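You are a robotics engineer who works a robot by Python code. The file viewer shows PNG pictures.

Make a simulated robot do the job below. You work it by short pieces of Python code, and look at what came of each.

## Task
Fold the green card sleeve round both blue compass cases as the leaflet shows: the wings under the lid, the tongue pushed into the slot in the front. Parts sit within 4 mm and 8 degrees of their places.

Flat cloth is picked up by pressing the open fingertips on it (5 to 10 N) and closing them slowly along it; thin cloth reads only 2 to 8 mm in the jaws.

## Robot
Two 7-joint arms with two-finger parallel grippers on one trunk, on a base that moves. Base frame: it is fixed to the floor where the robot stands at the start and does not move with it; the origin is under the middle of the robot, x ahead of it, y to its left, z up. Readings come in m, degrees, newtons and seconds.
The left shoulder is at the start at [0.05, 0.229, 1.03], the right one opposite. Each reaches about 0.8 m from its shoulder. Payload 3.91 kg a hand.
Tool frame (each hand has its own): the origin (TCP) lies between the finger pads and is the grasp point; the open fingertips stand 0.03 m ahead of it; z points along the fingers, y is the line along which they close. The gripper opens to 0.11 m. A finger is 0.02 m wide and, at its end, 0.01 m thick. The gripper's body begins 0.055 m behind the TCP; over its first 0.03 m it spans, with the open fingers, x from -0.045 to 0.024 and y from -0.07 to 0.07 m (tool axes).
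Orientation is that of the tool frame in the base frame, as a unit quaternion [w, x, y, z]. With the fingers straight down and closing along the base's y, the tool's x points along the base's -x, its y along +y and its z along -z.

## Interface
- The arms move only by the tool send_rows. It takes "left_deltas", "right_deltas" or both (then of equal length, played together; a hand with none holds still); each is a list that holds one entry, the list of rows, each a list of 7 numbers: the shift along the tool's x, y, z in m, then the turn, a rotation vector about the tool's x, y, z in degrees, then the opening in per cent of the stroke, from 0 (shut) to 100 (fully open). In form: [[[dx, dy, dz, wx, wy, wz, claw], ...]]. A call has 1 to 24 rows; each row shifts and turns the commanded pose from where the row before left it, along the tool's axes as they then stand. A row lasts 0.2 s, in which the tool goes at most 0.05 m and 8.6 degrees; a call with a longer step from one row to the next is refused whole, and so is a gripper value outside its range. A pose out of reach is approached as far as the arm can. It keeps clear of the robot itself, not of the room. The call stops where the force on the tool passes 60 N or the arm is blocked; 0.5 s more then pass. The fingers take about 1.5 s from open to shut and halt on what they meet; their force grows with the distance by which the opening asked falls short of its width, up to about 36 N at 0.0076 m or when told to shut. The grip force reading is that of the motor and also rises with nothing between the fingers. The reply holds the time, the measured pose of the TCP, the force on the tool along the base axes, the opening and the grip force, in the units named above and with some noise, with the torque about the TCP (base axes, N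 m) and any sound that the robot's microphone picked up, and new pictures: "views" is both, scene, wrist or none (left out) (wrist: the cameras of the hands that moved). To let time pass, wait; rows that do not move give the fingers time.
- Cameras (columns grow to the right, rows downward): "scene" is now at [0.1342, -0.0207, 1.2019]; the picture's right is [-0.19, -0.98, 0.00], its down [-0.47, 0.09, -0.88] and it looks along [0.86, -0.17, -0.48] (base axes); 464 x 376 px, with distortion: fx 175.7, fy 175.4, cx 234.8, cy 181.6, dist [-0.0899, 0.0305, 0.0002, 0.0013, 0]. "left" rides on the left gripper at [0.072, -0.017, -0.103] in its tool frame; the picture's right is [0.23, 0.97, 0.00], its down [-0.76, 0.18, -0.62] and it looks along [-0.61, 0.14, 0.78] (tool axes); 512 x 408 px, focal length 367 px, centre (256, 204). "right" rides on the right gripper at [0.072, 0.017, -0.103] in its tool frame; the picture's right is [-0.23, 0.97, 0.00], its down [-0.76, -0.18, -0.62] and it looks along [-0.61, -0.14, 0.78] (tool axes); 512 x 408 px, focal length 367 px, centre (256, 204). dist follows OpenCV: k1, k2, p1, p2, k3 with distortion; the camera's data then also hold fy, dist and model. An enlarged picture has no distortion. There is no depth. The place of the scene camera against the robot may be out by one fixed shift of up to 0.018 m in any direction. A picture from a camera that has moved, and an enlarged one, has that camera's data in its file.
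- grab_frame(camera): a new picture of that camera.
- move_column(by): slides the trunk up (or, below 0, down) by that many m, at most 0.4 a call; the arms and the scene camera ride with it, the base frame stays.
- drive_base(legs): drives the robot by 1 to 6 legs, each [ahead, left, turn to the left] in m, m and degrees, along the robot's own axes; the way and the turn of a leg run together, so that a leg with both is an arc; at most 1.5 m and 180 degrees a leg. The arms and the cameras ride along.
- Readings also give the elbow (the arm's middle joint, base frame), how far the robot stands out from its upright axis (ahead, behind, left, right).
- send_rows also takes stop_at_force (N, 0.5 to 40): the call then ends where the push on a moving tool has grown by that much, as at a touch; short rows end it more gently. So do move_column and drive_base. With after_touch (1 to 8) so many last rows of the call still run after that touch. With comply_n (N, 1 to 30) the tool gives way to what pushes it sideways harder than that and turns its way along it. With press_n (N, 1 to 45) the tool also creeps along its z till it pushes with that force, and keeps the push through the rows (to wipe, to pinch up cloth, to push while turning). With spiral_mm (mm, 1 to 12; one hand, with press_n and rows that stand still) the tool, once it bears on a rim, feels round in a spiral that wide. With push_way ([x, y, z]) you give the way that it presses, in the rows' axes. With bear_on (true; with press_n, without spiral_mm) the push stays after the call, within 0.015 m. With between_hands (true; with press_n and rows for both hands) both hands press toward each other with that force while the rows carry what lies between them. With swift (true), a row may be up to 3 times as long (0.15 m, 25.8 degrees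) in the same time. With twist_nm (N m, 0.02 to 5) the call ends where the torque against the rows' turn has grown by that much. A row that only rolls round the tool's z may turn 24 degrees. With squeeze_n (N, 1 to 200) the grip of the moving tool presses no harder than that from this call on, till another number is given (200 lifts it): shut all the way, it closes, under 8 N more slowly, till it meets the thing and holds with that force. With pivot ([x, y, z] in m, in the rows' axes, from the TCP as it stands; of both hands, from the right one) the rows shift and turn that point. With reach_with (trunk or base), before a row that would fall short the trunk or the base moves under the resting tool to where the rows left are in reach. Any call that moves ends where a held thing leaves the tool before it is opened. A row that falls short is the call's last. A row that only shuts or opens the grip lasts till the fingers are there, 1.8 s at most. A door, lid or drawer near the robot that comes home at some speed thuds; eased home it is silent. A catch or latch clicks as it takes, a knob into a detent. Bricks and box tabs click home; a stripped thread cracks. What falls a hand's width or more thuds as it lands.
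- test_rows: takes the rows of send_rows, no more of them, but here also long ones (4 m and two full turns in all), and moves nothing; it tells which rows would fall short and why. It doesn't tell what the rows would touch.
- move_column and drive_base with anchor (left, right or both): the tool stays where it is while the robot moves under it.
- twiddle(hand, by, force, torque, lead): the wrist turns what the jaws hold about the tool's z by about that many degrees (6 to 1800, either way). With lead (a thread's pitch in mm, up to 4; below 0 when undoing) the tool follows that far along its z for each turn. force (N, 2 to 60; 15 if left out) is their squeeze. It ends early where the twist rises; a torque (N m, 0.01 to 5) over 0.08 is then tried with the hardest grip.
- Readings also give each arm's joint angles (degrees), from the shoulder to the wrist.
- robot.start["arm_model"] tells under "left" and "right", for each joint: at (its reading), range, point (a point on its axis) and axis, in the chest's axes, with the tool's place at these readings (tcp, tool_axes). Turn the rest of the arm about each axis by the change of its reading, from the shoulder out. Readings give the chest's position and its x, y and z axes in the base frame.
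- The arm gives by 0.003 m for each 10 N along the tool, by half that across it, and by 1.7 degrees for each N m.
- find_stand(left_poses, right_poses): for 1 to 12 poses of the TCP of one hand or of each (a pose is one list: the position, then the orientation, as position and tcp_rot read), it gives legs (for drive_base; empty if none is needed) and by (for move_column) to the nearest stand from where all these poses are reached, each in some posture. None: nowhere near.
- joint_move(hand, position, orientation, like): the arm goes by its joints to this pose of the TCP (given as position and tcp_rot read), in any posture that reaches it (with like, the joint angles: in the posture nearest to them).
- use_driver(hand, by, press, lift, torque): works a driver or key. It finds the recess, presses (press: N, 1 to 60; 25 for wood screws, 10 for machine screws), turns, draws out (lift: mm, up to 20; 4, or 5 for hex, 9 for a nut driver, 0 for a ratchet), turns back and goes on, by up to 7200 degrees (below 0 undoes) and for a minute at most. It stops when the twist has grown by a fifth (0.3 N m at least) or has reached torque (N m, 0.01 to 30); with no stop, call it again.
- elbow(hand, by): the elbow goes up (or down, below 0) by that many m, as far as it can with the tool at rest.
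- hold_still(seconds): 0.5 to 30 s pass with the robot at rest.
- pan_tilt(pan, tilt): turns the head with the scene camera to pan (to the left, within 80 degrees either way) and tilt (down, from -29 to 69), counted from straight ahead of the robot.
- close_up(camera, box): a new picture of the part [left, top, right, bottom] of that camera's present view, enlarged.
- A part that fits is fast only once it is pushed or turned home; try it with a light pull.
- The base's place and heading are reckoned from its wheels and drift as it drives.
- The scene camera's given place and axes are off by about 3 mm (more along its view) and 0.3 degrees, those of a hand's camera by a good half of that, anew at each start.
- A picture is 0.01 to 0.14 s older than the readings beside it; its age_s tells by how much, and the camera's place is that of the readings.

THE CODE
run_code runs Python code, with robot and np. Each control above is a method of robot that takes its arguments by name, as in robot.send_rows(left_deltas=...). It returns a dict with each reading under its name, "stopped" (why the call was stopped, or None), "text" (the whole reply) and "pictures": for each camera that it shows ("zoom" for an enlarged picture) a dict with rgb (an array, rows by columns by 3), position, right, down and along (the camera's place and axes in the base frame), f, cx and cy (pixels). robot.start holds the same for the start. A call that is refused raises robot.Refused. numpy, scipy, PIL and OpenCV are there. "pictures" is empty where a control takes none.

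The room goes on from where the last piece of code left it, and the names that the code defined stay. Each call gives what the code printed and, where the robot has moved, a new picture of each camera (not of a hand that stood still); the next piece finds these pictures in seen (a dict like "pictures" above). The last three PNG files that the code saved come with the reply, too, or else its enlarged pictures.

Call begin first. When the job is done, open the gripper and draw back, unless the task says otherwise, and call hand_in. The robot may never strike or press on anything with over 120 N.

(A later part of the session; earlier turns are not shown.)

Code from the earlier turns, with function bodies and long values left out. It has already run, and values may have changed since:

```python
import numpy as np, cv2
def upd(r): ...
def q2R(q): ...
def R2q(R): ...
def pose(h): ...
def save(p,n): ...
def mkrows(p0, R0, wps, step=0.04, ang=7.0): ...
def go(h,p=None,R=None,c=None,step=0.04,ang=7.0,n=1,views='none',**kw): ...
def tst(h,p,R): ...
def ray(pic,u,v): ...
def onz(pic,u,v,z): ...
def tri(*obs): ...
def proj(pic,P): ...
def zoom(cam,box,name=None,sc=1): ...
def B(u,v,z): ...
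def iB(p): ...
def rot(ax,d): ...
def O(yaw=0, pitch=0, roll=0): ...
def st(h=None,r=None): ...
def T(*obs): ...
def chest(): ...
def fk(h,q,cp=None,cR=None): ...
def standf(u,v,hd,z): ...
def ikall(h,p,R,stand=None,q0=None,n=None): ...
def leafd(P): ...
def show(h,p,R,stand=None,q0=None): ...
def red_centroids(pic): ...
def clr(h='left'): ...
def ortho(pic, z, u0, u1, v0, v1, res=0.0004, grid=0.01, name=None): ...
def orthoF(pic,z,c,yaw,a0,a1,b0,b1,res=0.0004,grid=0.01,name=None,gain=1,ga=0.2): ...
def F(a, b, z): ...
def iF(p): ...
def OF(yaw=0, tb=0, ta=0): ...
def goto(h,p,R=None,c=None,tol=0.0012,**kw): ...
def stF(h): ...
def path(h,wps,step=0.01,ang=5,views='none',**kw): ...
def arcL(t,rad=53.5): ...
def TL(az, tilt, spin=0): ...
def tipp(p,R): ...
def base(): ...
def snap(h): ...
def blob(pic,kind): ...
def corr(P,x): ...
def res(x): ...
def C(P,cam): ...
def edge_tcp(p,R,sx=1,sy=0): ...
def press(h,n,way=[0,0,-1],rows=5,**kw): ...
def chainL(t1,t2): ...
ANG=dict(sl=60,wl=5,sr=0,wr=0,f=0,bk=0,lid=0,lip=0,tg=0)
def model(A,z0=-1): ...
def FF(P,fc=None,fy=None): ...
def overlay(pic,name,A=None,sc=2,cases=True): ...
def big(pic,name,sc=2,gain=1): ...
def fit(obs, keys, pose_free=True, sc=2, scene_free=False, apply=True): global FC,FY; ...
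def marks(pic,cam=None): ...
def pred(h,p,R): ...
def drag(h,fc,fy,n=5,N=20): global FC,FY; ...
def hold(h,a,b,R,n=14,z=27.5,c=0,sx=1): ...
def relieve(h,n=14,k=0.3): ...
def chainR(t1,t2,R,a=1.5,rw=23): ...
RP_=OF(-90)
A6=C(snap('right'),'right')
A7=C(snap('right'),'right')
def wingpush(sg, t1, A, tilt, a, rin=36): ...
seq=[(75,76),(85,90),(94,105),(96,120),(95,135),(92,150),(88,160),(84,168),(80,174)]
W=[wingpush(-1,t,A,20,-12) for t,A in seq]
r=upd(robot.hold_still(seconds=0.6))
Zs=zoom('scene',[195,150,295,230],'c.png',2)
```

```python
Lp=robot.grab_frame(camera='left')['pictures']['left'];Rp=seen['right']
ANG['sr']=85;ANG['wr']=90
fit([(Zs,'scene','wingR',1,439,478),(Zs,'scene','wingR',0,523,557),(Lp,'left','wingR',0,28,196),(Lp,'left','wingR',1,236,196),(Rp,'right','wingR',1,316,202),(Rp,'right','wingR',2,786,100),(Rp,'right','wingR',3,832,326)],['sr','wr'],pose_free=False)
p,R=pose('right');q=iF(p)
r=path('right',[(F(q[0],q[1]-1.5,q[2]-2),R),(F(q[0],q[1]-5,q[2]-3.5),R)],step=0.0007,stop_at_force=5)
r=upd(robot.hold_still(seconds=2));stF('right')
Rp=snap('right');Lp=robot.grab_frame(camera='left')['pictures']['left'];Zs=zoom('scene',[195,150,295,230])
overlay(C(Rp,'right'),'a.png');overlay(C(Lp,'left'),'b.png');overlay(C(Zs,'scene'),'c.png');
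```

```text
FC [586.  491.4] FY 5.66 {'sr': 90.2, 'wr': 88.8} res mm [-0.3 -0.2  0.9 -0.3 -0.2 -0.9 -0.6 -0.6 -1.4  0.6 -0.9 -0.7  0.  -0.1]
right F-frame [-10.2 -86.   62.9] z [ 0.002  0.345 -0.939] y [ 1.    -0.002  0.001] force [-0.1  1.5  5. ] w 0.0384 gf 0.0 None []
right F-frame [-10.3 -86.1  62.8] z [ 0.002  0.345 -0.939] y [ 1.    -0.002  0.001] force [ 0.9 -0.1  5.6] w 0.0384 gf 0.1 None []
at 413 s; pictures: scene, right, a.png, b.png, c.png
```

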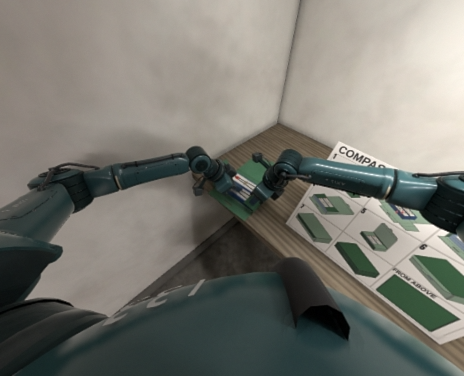

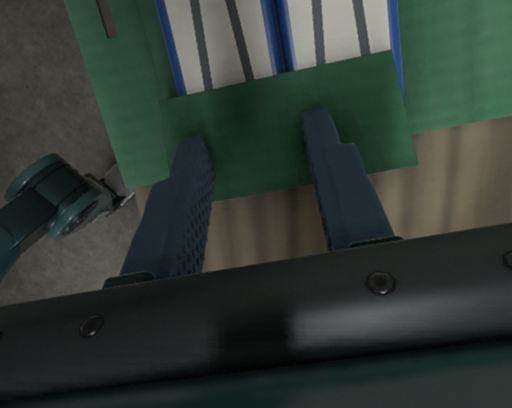

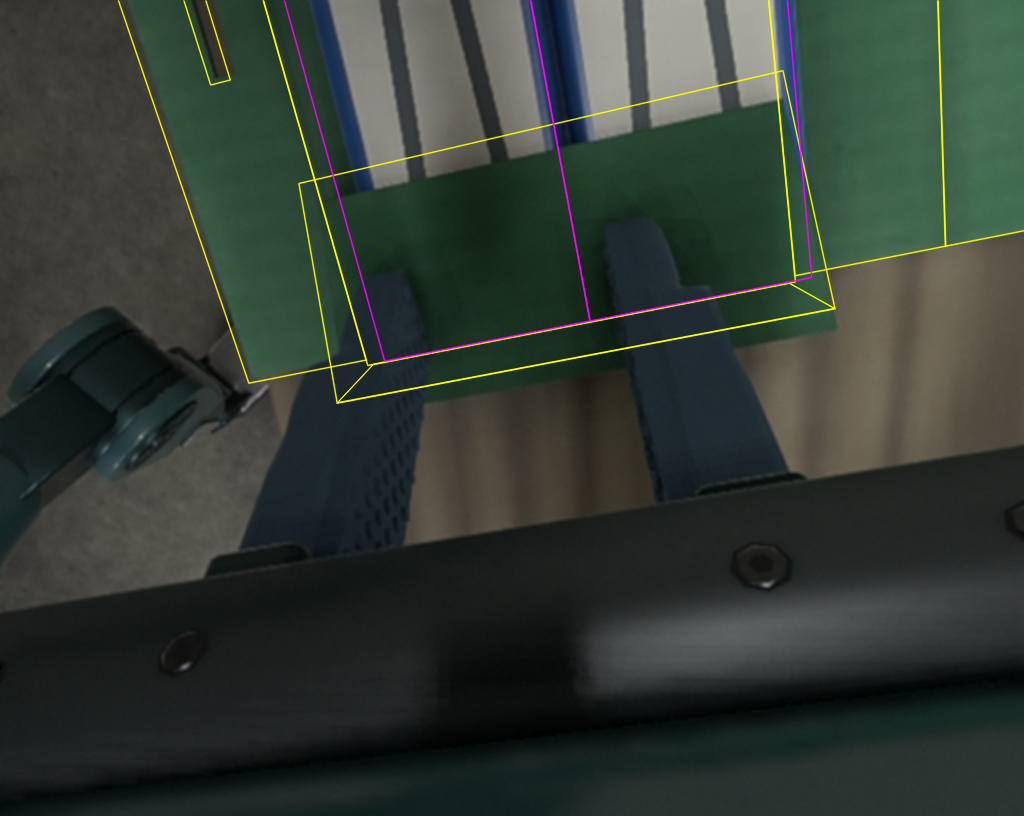

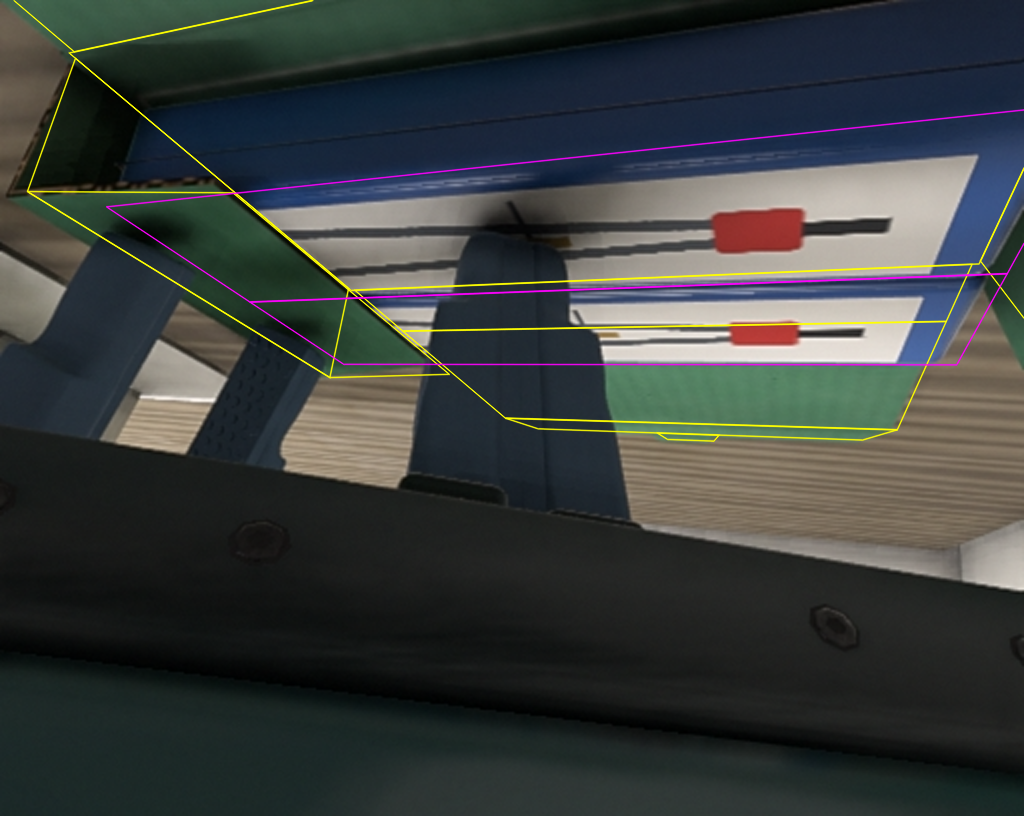

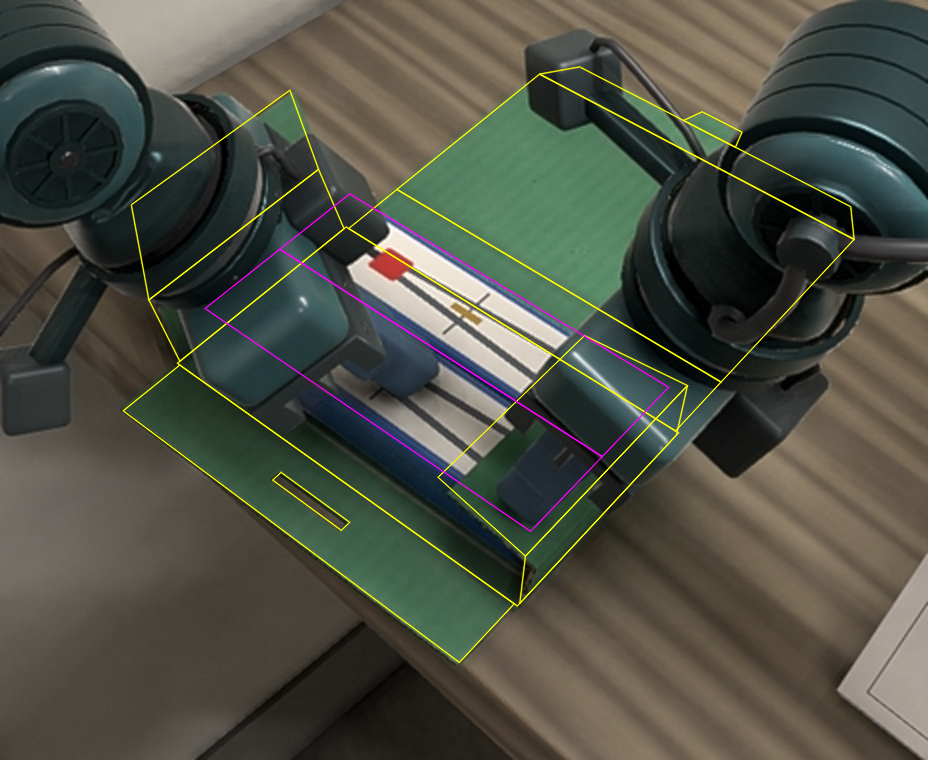

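```python
p,R=pose('right');q=iF(p)
r=path('right',[(F(q[0],q[1]-2.5,q[2]-1.5),R)],step=0.0007)
r=upd(robot.hold_still(seconds=2));stF('right')
r=path('right',[(F(q[0],q[1]-2,q[2]+10),R),(F(q[0],q[1]-12,q[2]+30),R),(F(q[0],-125,q[2]+60),R)],step=0.006)
Rp=snap('right');Lp=robot.grab_frame(camera='left')['pictures']['left'];Zs=zoom('scene',[195,150,295,230])
ANG['sr']=75;ANG['wr']=80
overlay(C(Rp,'right'),'a.png');overlay(C(Lp,'left'),'b.png');overlay(C(Zs,'scene'),'c.png');
```

```text
right F-frame [-11.9 -88.   62.7] z [ 0.002  0.345 -0.939] y [ 1.    -0.002  0.001] force [-1.1 -0.9  7.6] w 0.0384 gf 0.1 None []
right F-frame [-11.8 -88.2  62.7] z [-0.001  0.345 -0.939] y [ 1.    -0.002 -0.001] force [-1.2 -0.1  7.6] w 0.0384 gf 0.0 None []
right F-frame [  -8.3 -124.2  119.9] z [ 0.004  0.341 -0.94 ] y [ 1.    -0.005  0.003] force [-0.5  0.4  0. ] w 0.0384 gf 0.1 None []
at 420 s; pictures: scene, right, a.png, b.png, c.png
```

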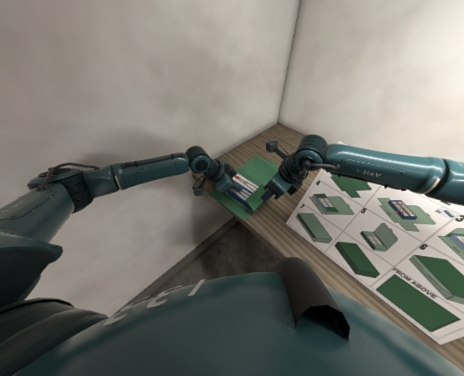

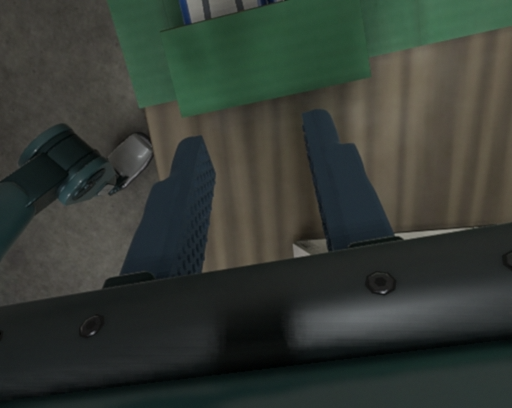

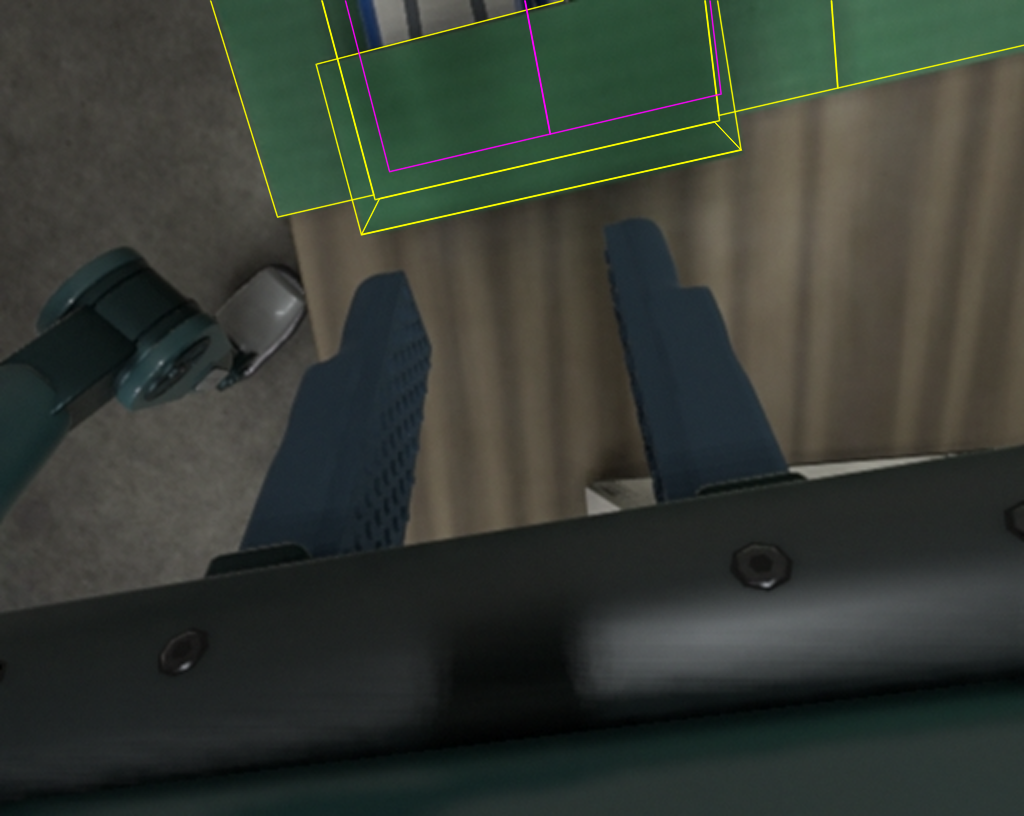

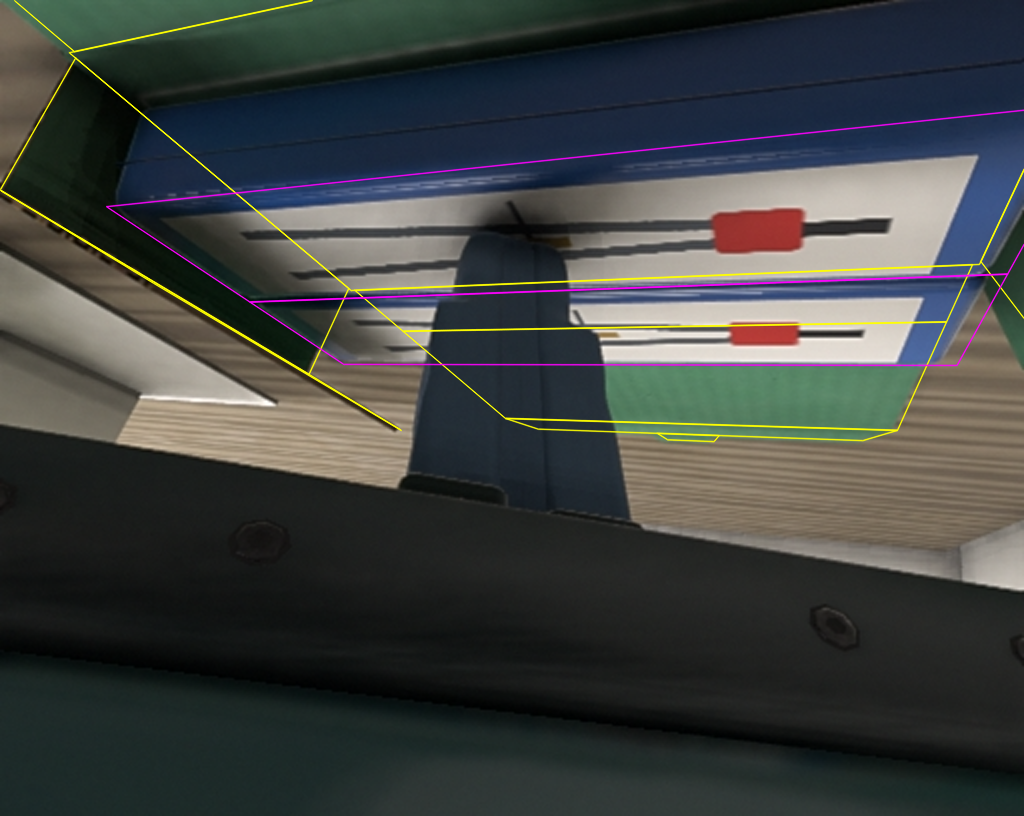

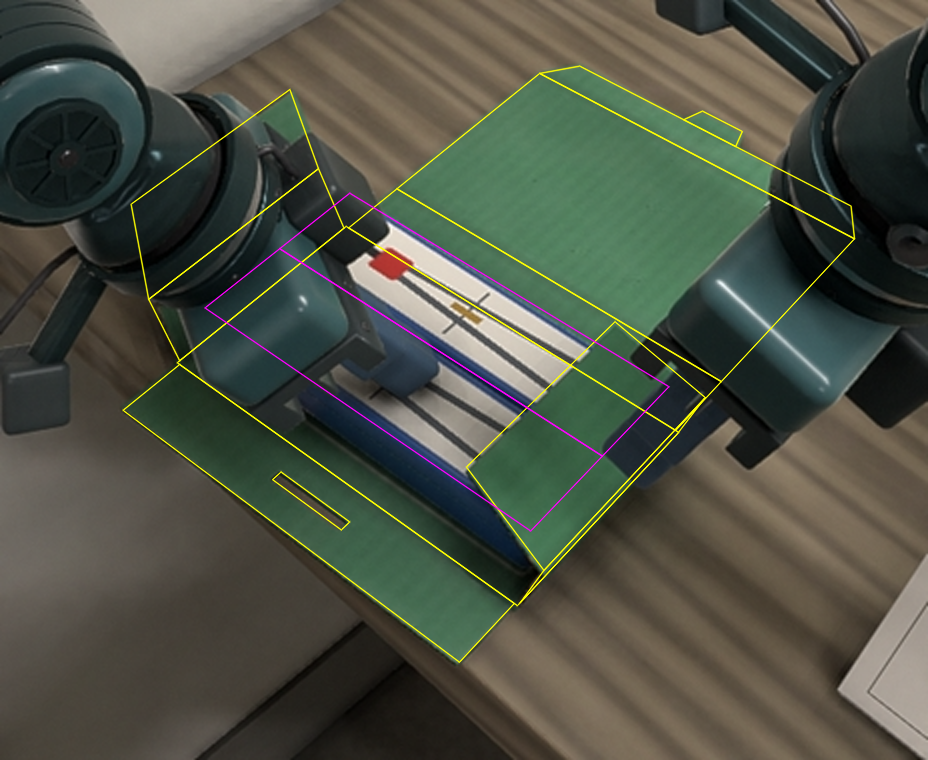

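```python
def unhold(h,up=0.035):
    p,R=pose(h);go(h,p+[0,0,0.004],R,step=0.002);go(h,p+[0,0,up],R,step=0.012)
unhold('left',0.07)
r=go('left',F(-10,100,135),OF(20),c=35);clr()
r=go('left',F(-12,138,125),OF(90));clr()
r=go('right',F(-30,-130,150),OF(-20),c=0);clr('right')
RH=TL(45,38)
r=go('right',edge_tcp(F(-30,-60,95),RH),RH);clr('right')
r=hold('right',-19,-5,RH)
Lp=snap('left');overlay(C(Lp,'left'),'a.png')
```

```text
left p [0.5596 0.4929 0.8589] z [ 0.534 -0.248 -0.808] y [0.427 0.904 0.004] F [3.1 0.9 8.5] w 0.0 gf 25.7 el [0.17 0.61 1.06] j [ 58  41 -77  94  72 -47 -12] stop None t 420.6
left p [0.5586 0.4921 0.9238] z [ 0.523 -0.248 -0.816] y [ 0.427  0.904 -0.001] F [-0.3 -0.1  1. ] w 0.0 gf 26.4 el [0.17 0.62 1.09] j [ 63  43 -74 100  75 -55  -8] stop None t 422.2
left p [0.5679 0.5901 0.9358] z [-0.007 -0.005 -1.   ] y [-0.428  0.904 -0.002] F [-0.6  0.4 -0.2] w 0.0382 gf 0.0 el [0.27 0.59 1.13] j [ 77  26 -78  66  77 -91  29] stop None t 424.4
leaf clearance 0.34 max v 0.603
left p [0.5595 0.6294 0.926 ] z [-0.001  0.01  -1.   ] y [-0.995 -0.1   -0.   ] F [-0.3 -0.2  0.6] w 0.0382 gf 0.0 el [0.26 0.59 1.12] j [ 75  27 -75  61  74 -90  93] stop None t 427.1
leaf clearance 0.374 max v 0.627
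right p [0.5661 0.358  0.9522] z [ 0.002  0.    -1.   ] y [0.246 0.969 0.001] F [ 0.  -0.4 -0.7] w 0.0003 gf 27.8 el [0.66 0.07 1.18] j [ 89  17 -98  93 -91  82 -54] stop None t 430.4
leaf clearance 0.153 max v 0.358
right p [0.5565 0.4214 0.9266] z [ 0.388  0.476 -0.79 ] y [-0.775  0.632  0.   ] F [ 0.5 -0.   0.7] w 0.0003 gf 27.8 el [0.64 0.11 1.2 ] j [  94   10 -115  104 -135   64  -83] stop None t 433.0
leaf clearance 0.174 max v 0.357
right p [0.5632 0.4749 0.8891] z [ 0.391  0.482 -0.784] y [-0.774  0.633  0.002] F [0.1 0.1 0.2] w 0.0003 gf 28.4 el [0.62 0.15 1.17] j [  88    1 -116   88 -135   59  -87] stop None t 433.9
leaf clearance 0.17 max v 0.41
right p [0.5596 0.4779 0.8633] z [ 0.387  0.477 -0.789] y [-0.774  0.633  0.003] F [-0.7 -0.1 -0.4] w 0.0003 gf 27.9 el [0.61 0.15 1.15] j [  85    0 -117   84 -137   57  -86] stop None t 435.3
right p [0.5597 0.4762 0.8589] z [ 0.388  0.475 -0.789] y [-0.774  0.634  0.001] F [-0.3 -0.   0.3] w 0.0003 gf 27.0 el [0.61 0.15 1.15] j [  84    0 -117   84 -137   57  -86] stop stopped in row 8 (right hand): the force on the tool changed by as much as was asked; the commanded pose now lies on the row's line, as far along as the tool got t 437.4
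right F-frame [-27.9 -12.8  57.3] z [ 0.44   0.44  -0.783] y [-0.706  0.708  0.001] force [ 0.5 -3.1 13.9] w 0.0003 gf 27.5 None []
at 439 s; pictures: scene, right, left, a.png
```

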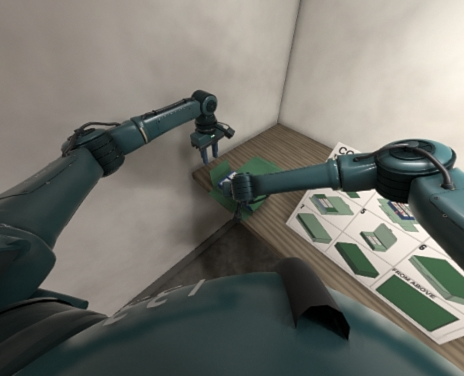

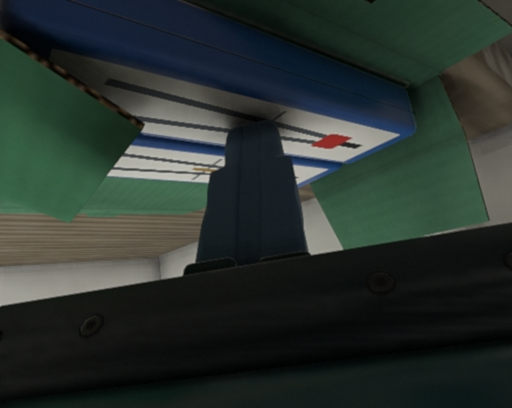

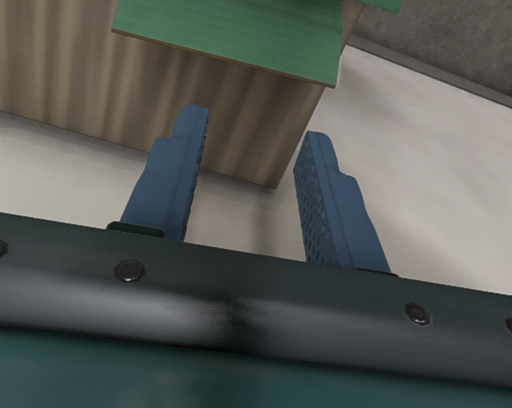

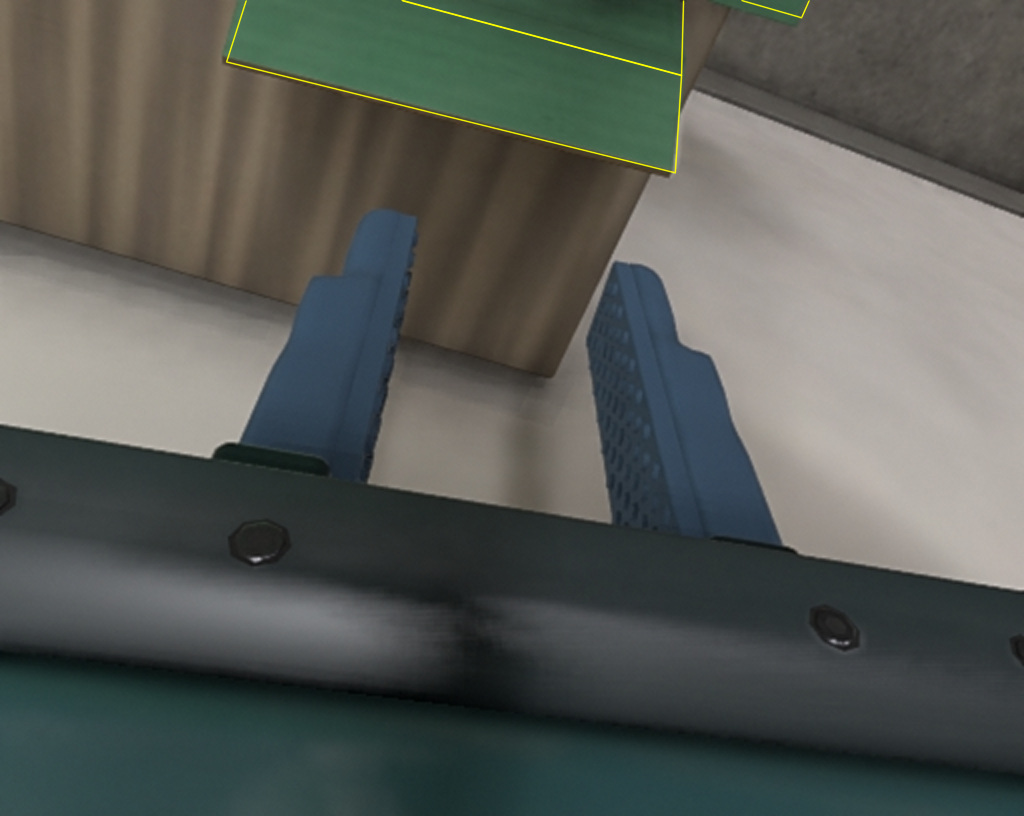

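```python
relieve('right')
RP_=OF(90)
r=go('left',F(-14,138,50),RP_,step=0.01,stop_at_force=4);stF('left')
r=go('left',F(-14,108,54),RP_,step=0.003,stop_at_force=6);stF('left')
r=go('left',F(-14,95,54),RP_,step=0.0008,stop_at_force=4);stF('left')
r=upd(robot.hold_still(seconds=3));print(r['left_mean force']);stF('left')
Lp=snap('left');ANG['sl']=99;ANG['wl']=10;overlay(C(Lp,'left'),'a.png')
```

```text
f [ 0.5 -1.9 13. ]
right F-frame [-27.9 -12.8  57.3] z [ 0.44   0.44  -0.783] y [-0.706  0.708  0.001] force [ 1.1 -1.7 15. ] w 0.0003 gf 28.5 None []
left p [0.56   0.6281 0.8513] z [-0.003  0.002 -1.   ] y [-0.995 -0.1    0.003] F [-0.2  0.3  0.2] w 0.0382 gf 0.2 el [0.27 0.57 1.09] j [ 68  23 -75  53  70 -83  89] stop None t 445.1
left F-frame [-12.3 138.6  50.1] z [-0.003  0.002 -1.   ] y [-1.    -0.002  0.003] force [-0.2  0.3  0.2] w 0.0382 gf 0.2 None []
left p [0.5603 0.5967 0.856 ] z [ 0.007  0.    -1.   ] y [-0.995 -0.1   -0.007] F [0.1 0.3 0. ] w 0.0382 gf 0.0 el [0.26 0.58 1.08] j [ 67  24 -75  60  70 -84  95] stop None t 447.7
left F-frame [-15.2 107.3  54.8] z [ 0.007 -0.001 -1.   ] y [-1.    -0.002 -0.007] force [0.1 0.3 0. ] w 0.0382 gf 0.0 None []
left p [0.5618 0.5889 0.8549] z [-0.002  0.001 -1.   ] y [-0.995 -0.098  0.002] F [-0.1  1.6  0.3] w 0.0382 gf 0.0 el [0.27 0.58 1.08] j [ 68  24 -77  61  70 -84  97] stop stopped in row 16 (left hand): the force on the tool changed by as much as was asked; the commanded pose now lies on the row's line, as far along as the tool got t 451.5
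left F-frame [-14.4  99.4  53.7] z [-0.002  0.001 -1.   ] y [-1.     0.001  0.002] force [0.  1.6 0.3] w 0.0382 gf 0.0 stopped in row 16 (left hand): the force on the tool changed by as much as was asked; the commanded pose now lies on the row's line, as far along as the tool got []
[0.22, 0.68, 0.21]
left F-frame [-14.6  99.5  53.7] z [-0.002  0.001 -1.   ] y [-1.     0.001  0.002] force [ 0.3  0.6 -0.2] w 0.0382 gf 0.1 None []
at 455 s; pictures: scene, left, a.png
```

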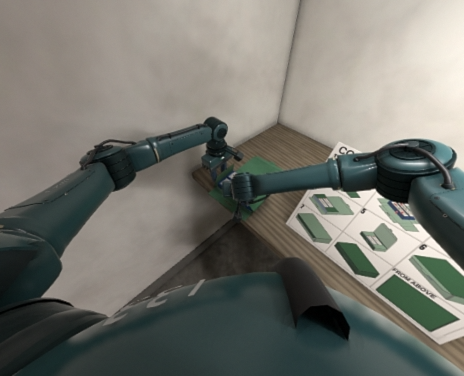

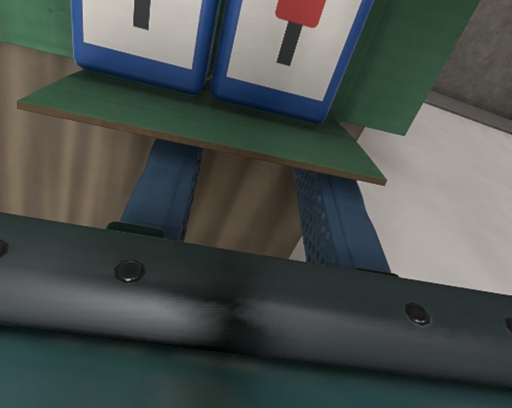

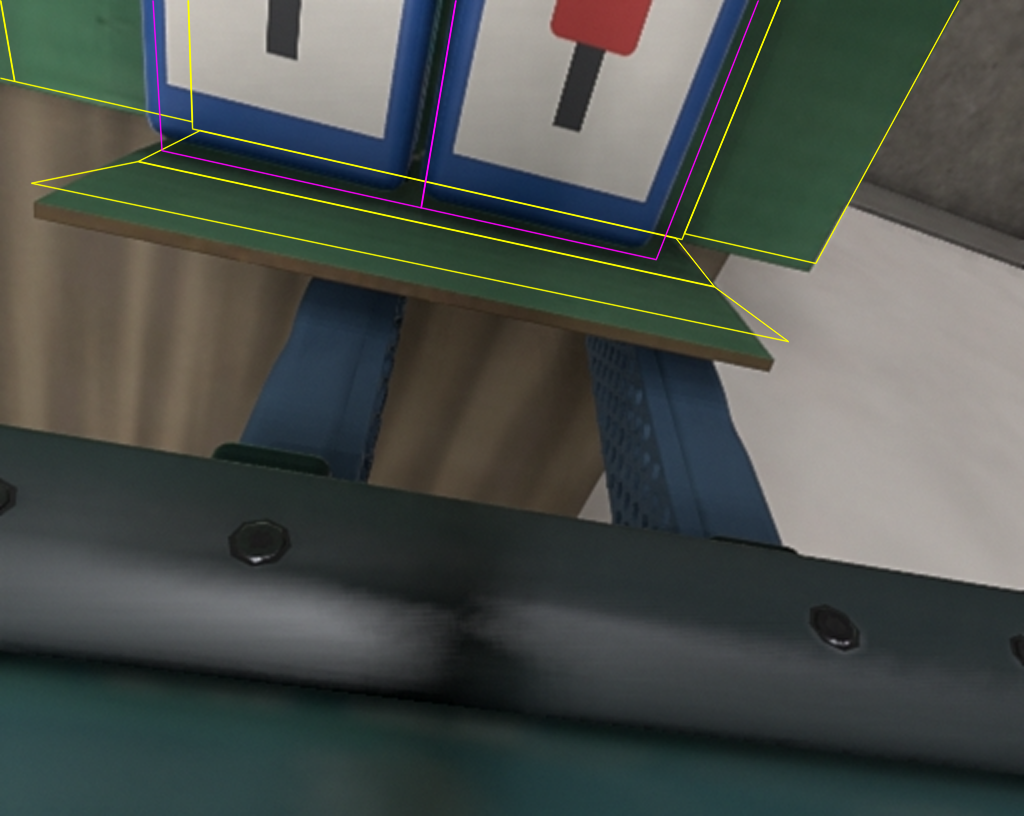

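```python
r=go('left',F(-14,97.5,54),RP_,step=0.0005,stop_at_force=3);stF('left')
r=upd(robot.hold_still(seconds=15));print(r['left_mean force'])
r=go('left',F(-12,128,60),RP_,step=0.005)
r=go('left',F(-12,125,90),OF(90,-8),step=0.008);clr()
seq=[(76,84,8),(86,94,10),(94,105,14),(96,120,18),(95,135,20),(92,150,20),(88,160,20),(84,168,20),(80,174,20)]
W=[wingpush(1,t,A,tl,-12) for t,A,tl in seq]
r=path('left',W,step=0.004,stop_at_force=7,views='wrist');clr()
r=upd(robot.hold_still(seconds=0.6));stF('left')
Lp=snap('left');ANG['sl']=90;ANG['wl']=89;overlay(C(Lp,'left'),'a.png')
Rp=robot.grab_frame(camera='right')['pictures']['right'];overlay(C(Rp,'right'),'b.png');
```

```text
left p [0.5633 0.5869 0.8555] z [-0.002  0.001 -1.   ] y [-0.995 -0.098  0.002] F [0.2 2.1 0.7] w 0.0382 gf 0.1 el [0.27 0.58 1.08] j [ 68  24 -77  61  70 -84  97] stop stopped in row 5 (left hand): the force on the tool changed by as much as was asked; the commanded pose now lies on the row's line, as far along as the tool got t 456.7
left F-frame [-13.1  97.2  54.3] z [-0.002  0.001 -1.   ] y [-1.     0.001  0.002] force [0.4 2.1 0.7] w 0.0382 gf 0.1 stopped in row 5 (left hand): the force on the tool changed by as much as was asked; the commanded pose now lies on the row's line, as far along as the tool got []
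[0.48, 2.02, 0.47]
left p [0.5633 0.6188 0.8608] z [ 0.001 -0.003 -1.   ] y [-0.995 -0.099 -0.   ] F [0.  0.  0.2] w 0.0382 gf 0.0 el [0.27 0.58 1.09] j [ 69  24 -76  56  71 -84  91] stop None t 473.5
left p [0.5622 0.6139 0.8919] z [ 0.011 -0.142 -0.99 ] y [-0.995 -0.095  0.003] F [-0.4 -0.3  0.5] w 0.0382 gf 0.1 el [0.27 0.58 1.1 ] j [ 70  24 -71  54  78 -88  87] stop None t 474.8
leaf clearance 0.373 max v 0.641
left F-frame [-12.8  81.4  65.8] z [-0.002 -0.34  -0.94 ] y [-1.    -0.001  0.003] force [-0.  -2.   3.8] w 0.0382 gf 0.1 None []
leaf clearance 0.352 max v 0.635
left F-frame [-12.7  81.4  65.7] z [-0.004 -0.338 -0.941] y [-1.     0.001  0.004] force [-0.  -0.8  4.1] w 0.0382 gf 0.0 None []
at 480 s; pictures: scene, left, a.png, b.png
```

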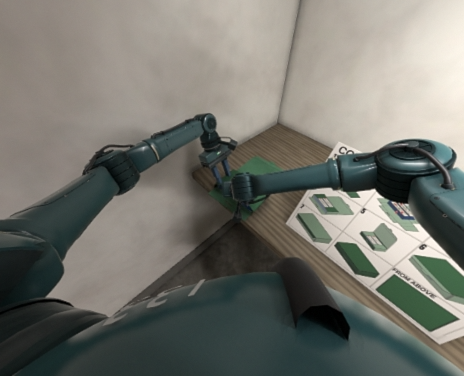

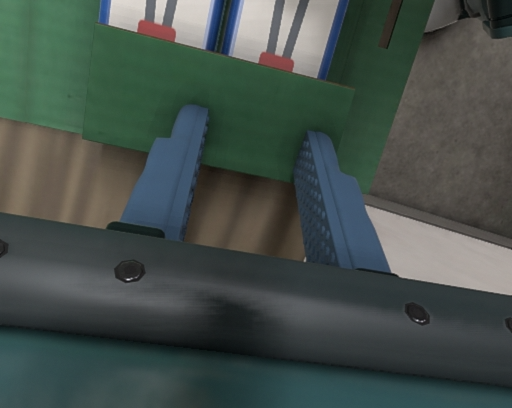

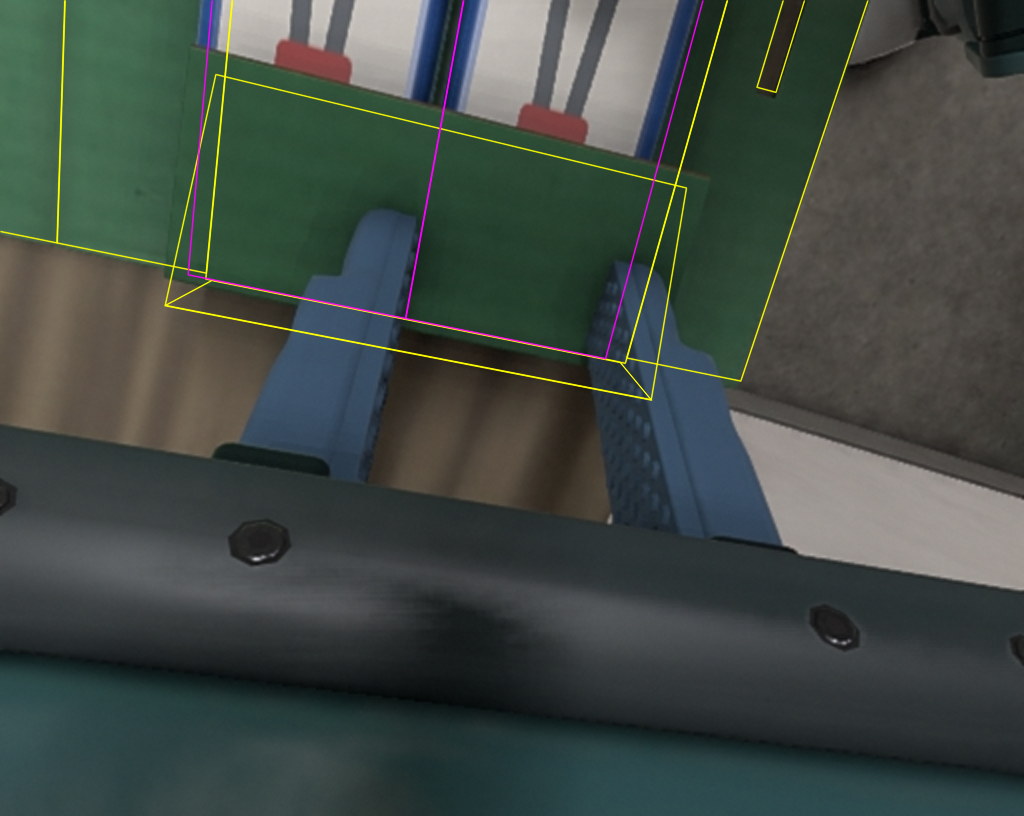

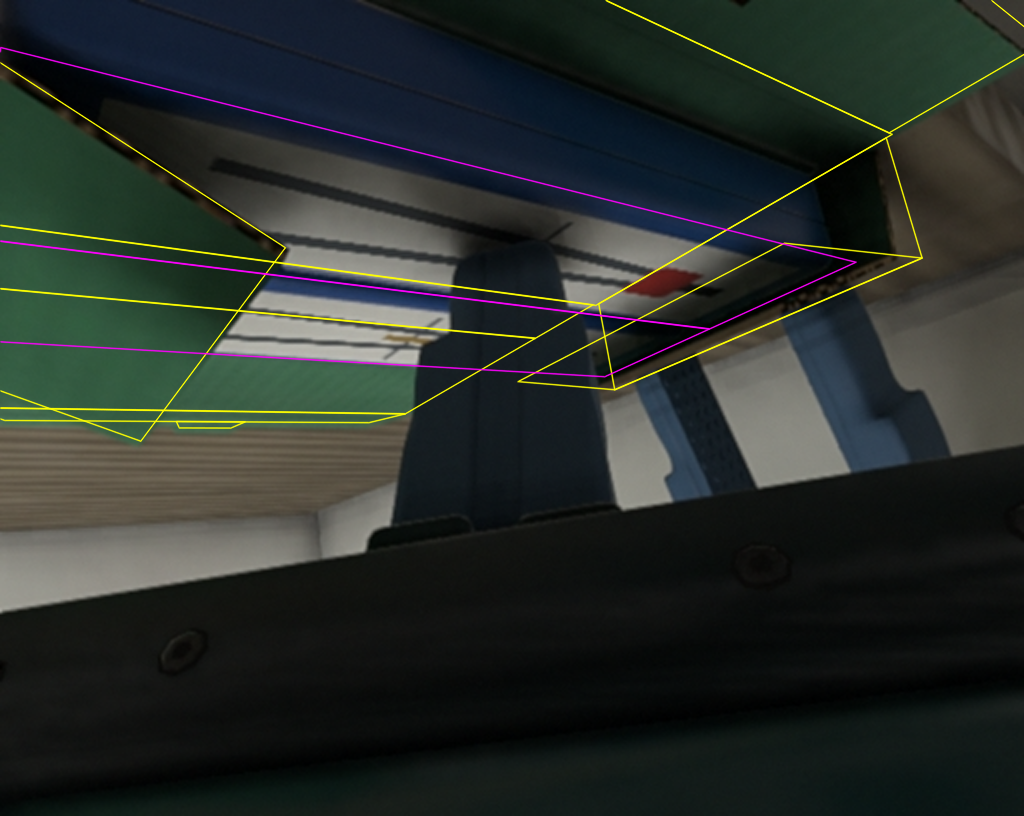

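```python
fit([(Lp,'left','wingL',2,192,45),(Lp,'left','wingL',1,710,179),(Lp,'left','wingL',3,165,277),(Rp,'right','wingL',0,893,255),(Rp,'right','wingL',1,783,308)],['sl','wl'],pose_free=False)
print(model(ANG)['wingL'].round(1))
R=OF(90,-20)
r=path('left',[(F(-12,84,78),R),(F(-12,80,88),R),(F(-12,68,86),R),(F(-12,68,72),R),(F(-12,68,63),R)],step=0.003,stop_at_force=6)
Lp=snap('left');overlay(C(Lp,'left'),'a.png')
Rp=robot.grab_frame(camera='right')['pictures']['right'];overlay(C(Rp,'right'),'b.png');stF('left')
```

```text
FC [586.  491.4] FY 5.66 {'sl': 101.4, 'wl': 58.7} res mm [ 0.1 -0.3  1.  -1.3  0.7 -0.4  3.4 -0.8  1.5 -0.2]
[[-53.   85.2  30.4]
 [-47.   41.9  46.1]
 [ 47.   41.9  46.1]
 [ 53.   85.2  30.4]]
left F-frame [-12.6  69.   61.7] z [ 0.004 -0.344 -0.939] y [-1.    -0.002 -0.004] force [-0.4 -0.1  3. ] w 0.0382 gf 0.1 None []
left F-frame [-12.6  69.   61.6] z [ 0.003 -0.346 -0.938] y [-1.    -0.001 -0.002] force [-0.8 -1.7  3.9] w 0.0382 gf 0.0 None []
at 486 s; pictures: scene, left, a.png, b.png
```

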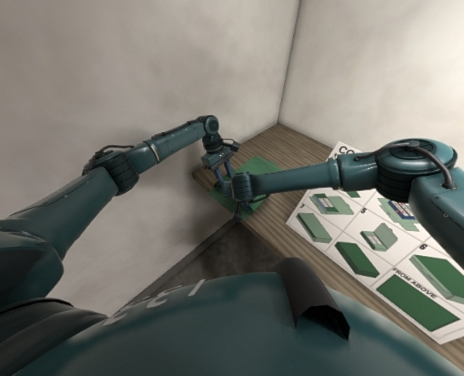

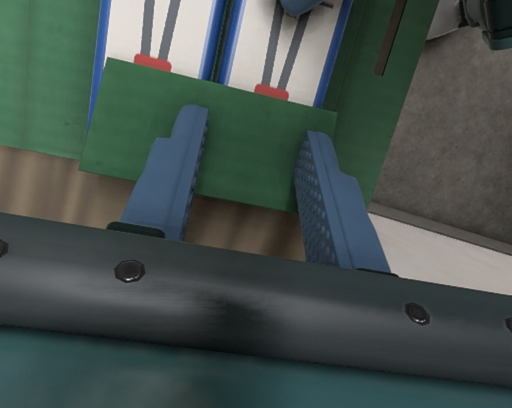

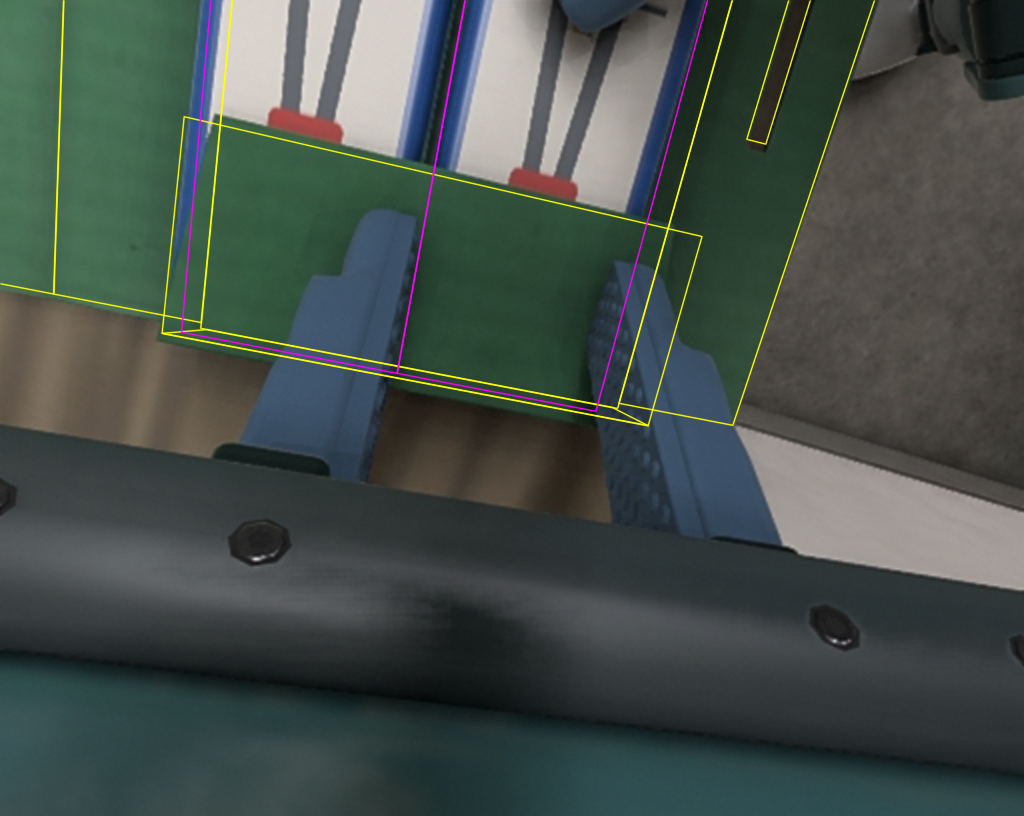

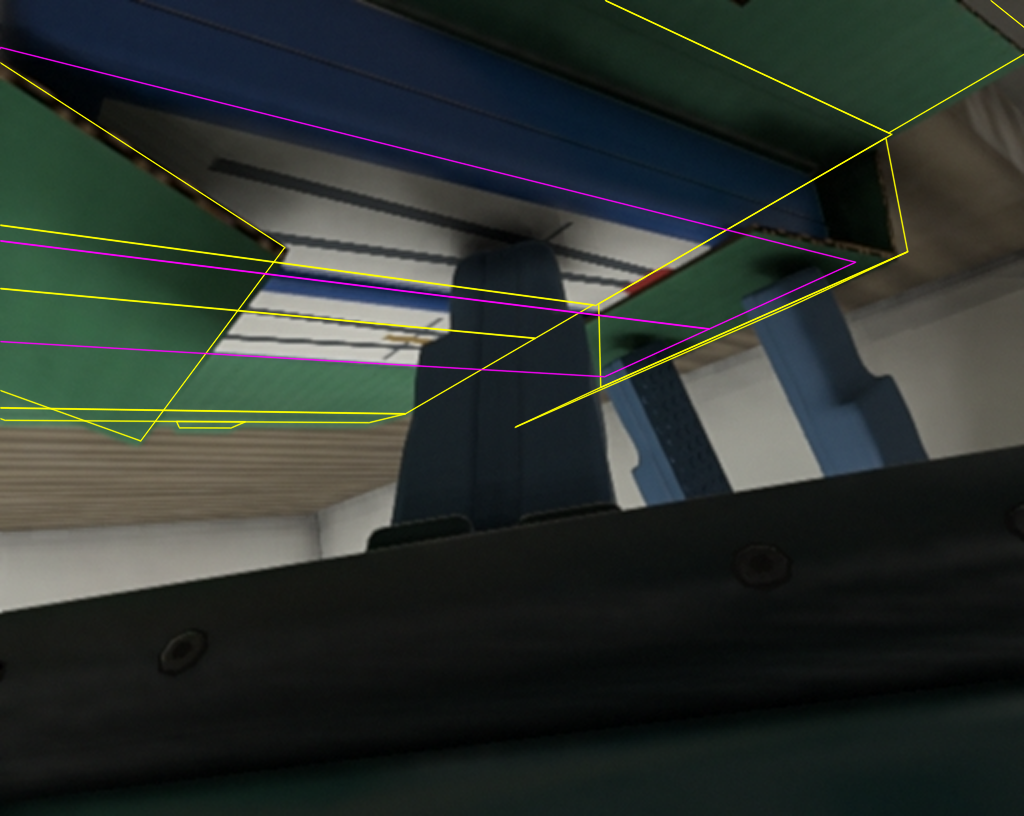

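```python
p,R=pose('left');q=iF(p)
r=path('left',[(F(q[0],q[1]+2,q[2]-0.6),R),(F(q[0],q[1]+7,q[2]-0.3),R),(F(q[0],q[1]+13,q[2]-0.8),R)],step=0.0009)
r=upd(robot.hold_still(seconds=2));stF('left')
Lp=snap('left');ANG['sl']=77;ANG['wl']=105;overlay(C(Lp,'left'),'a.png')
q=iF(pose('left')[0])
r=path('left',[(F(q[0],q[1],q[2]+10),R),(F(q[0],q[1]+5,q[2]+30),R),(F(q[0],88,q[2]+55),R)],step=0.006)
Lp=snap('left');ANG['sl']=75;ANG['wl']=80;overlay(C(Lp,'left'),'b.png')
Rp=robot.grab_frame(camera='right')['pictures']['right'];overlay(C(Rp,'right'),'c.png');
```

```text
left F-frame [-12.   81.9  62.1] z [ 0.004 -0.347 -0.938] y [-1.    -0.002 -0.004] force [-1.3 -1.1  8.1] w 0.0382 gf 0.1 None []
left F-frame [-12.   81.9  62.1] z [ 0.001 -0.345 -0.939] y [-1.    -0.001 -0.001] force [-1.2 -1.1  7.2] w 0.0382 gf 0.2 None []
left F-frame [-12.9  89.4 113.7] z [ 0.004 -0.344 -0.939] y [-1.    -0.002 -0.004] force [-0.8  0.1  0.3] w 0.0382 gf 0.0 None []
at 495 s; pictures: scene, left, a.png, b.png, c.png
```

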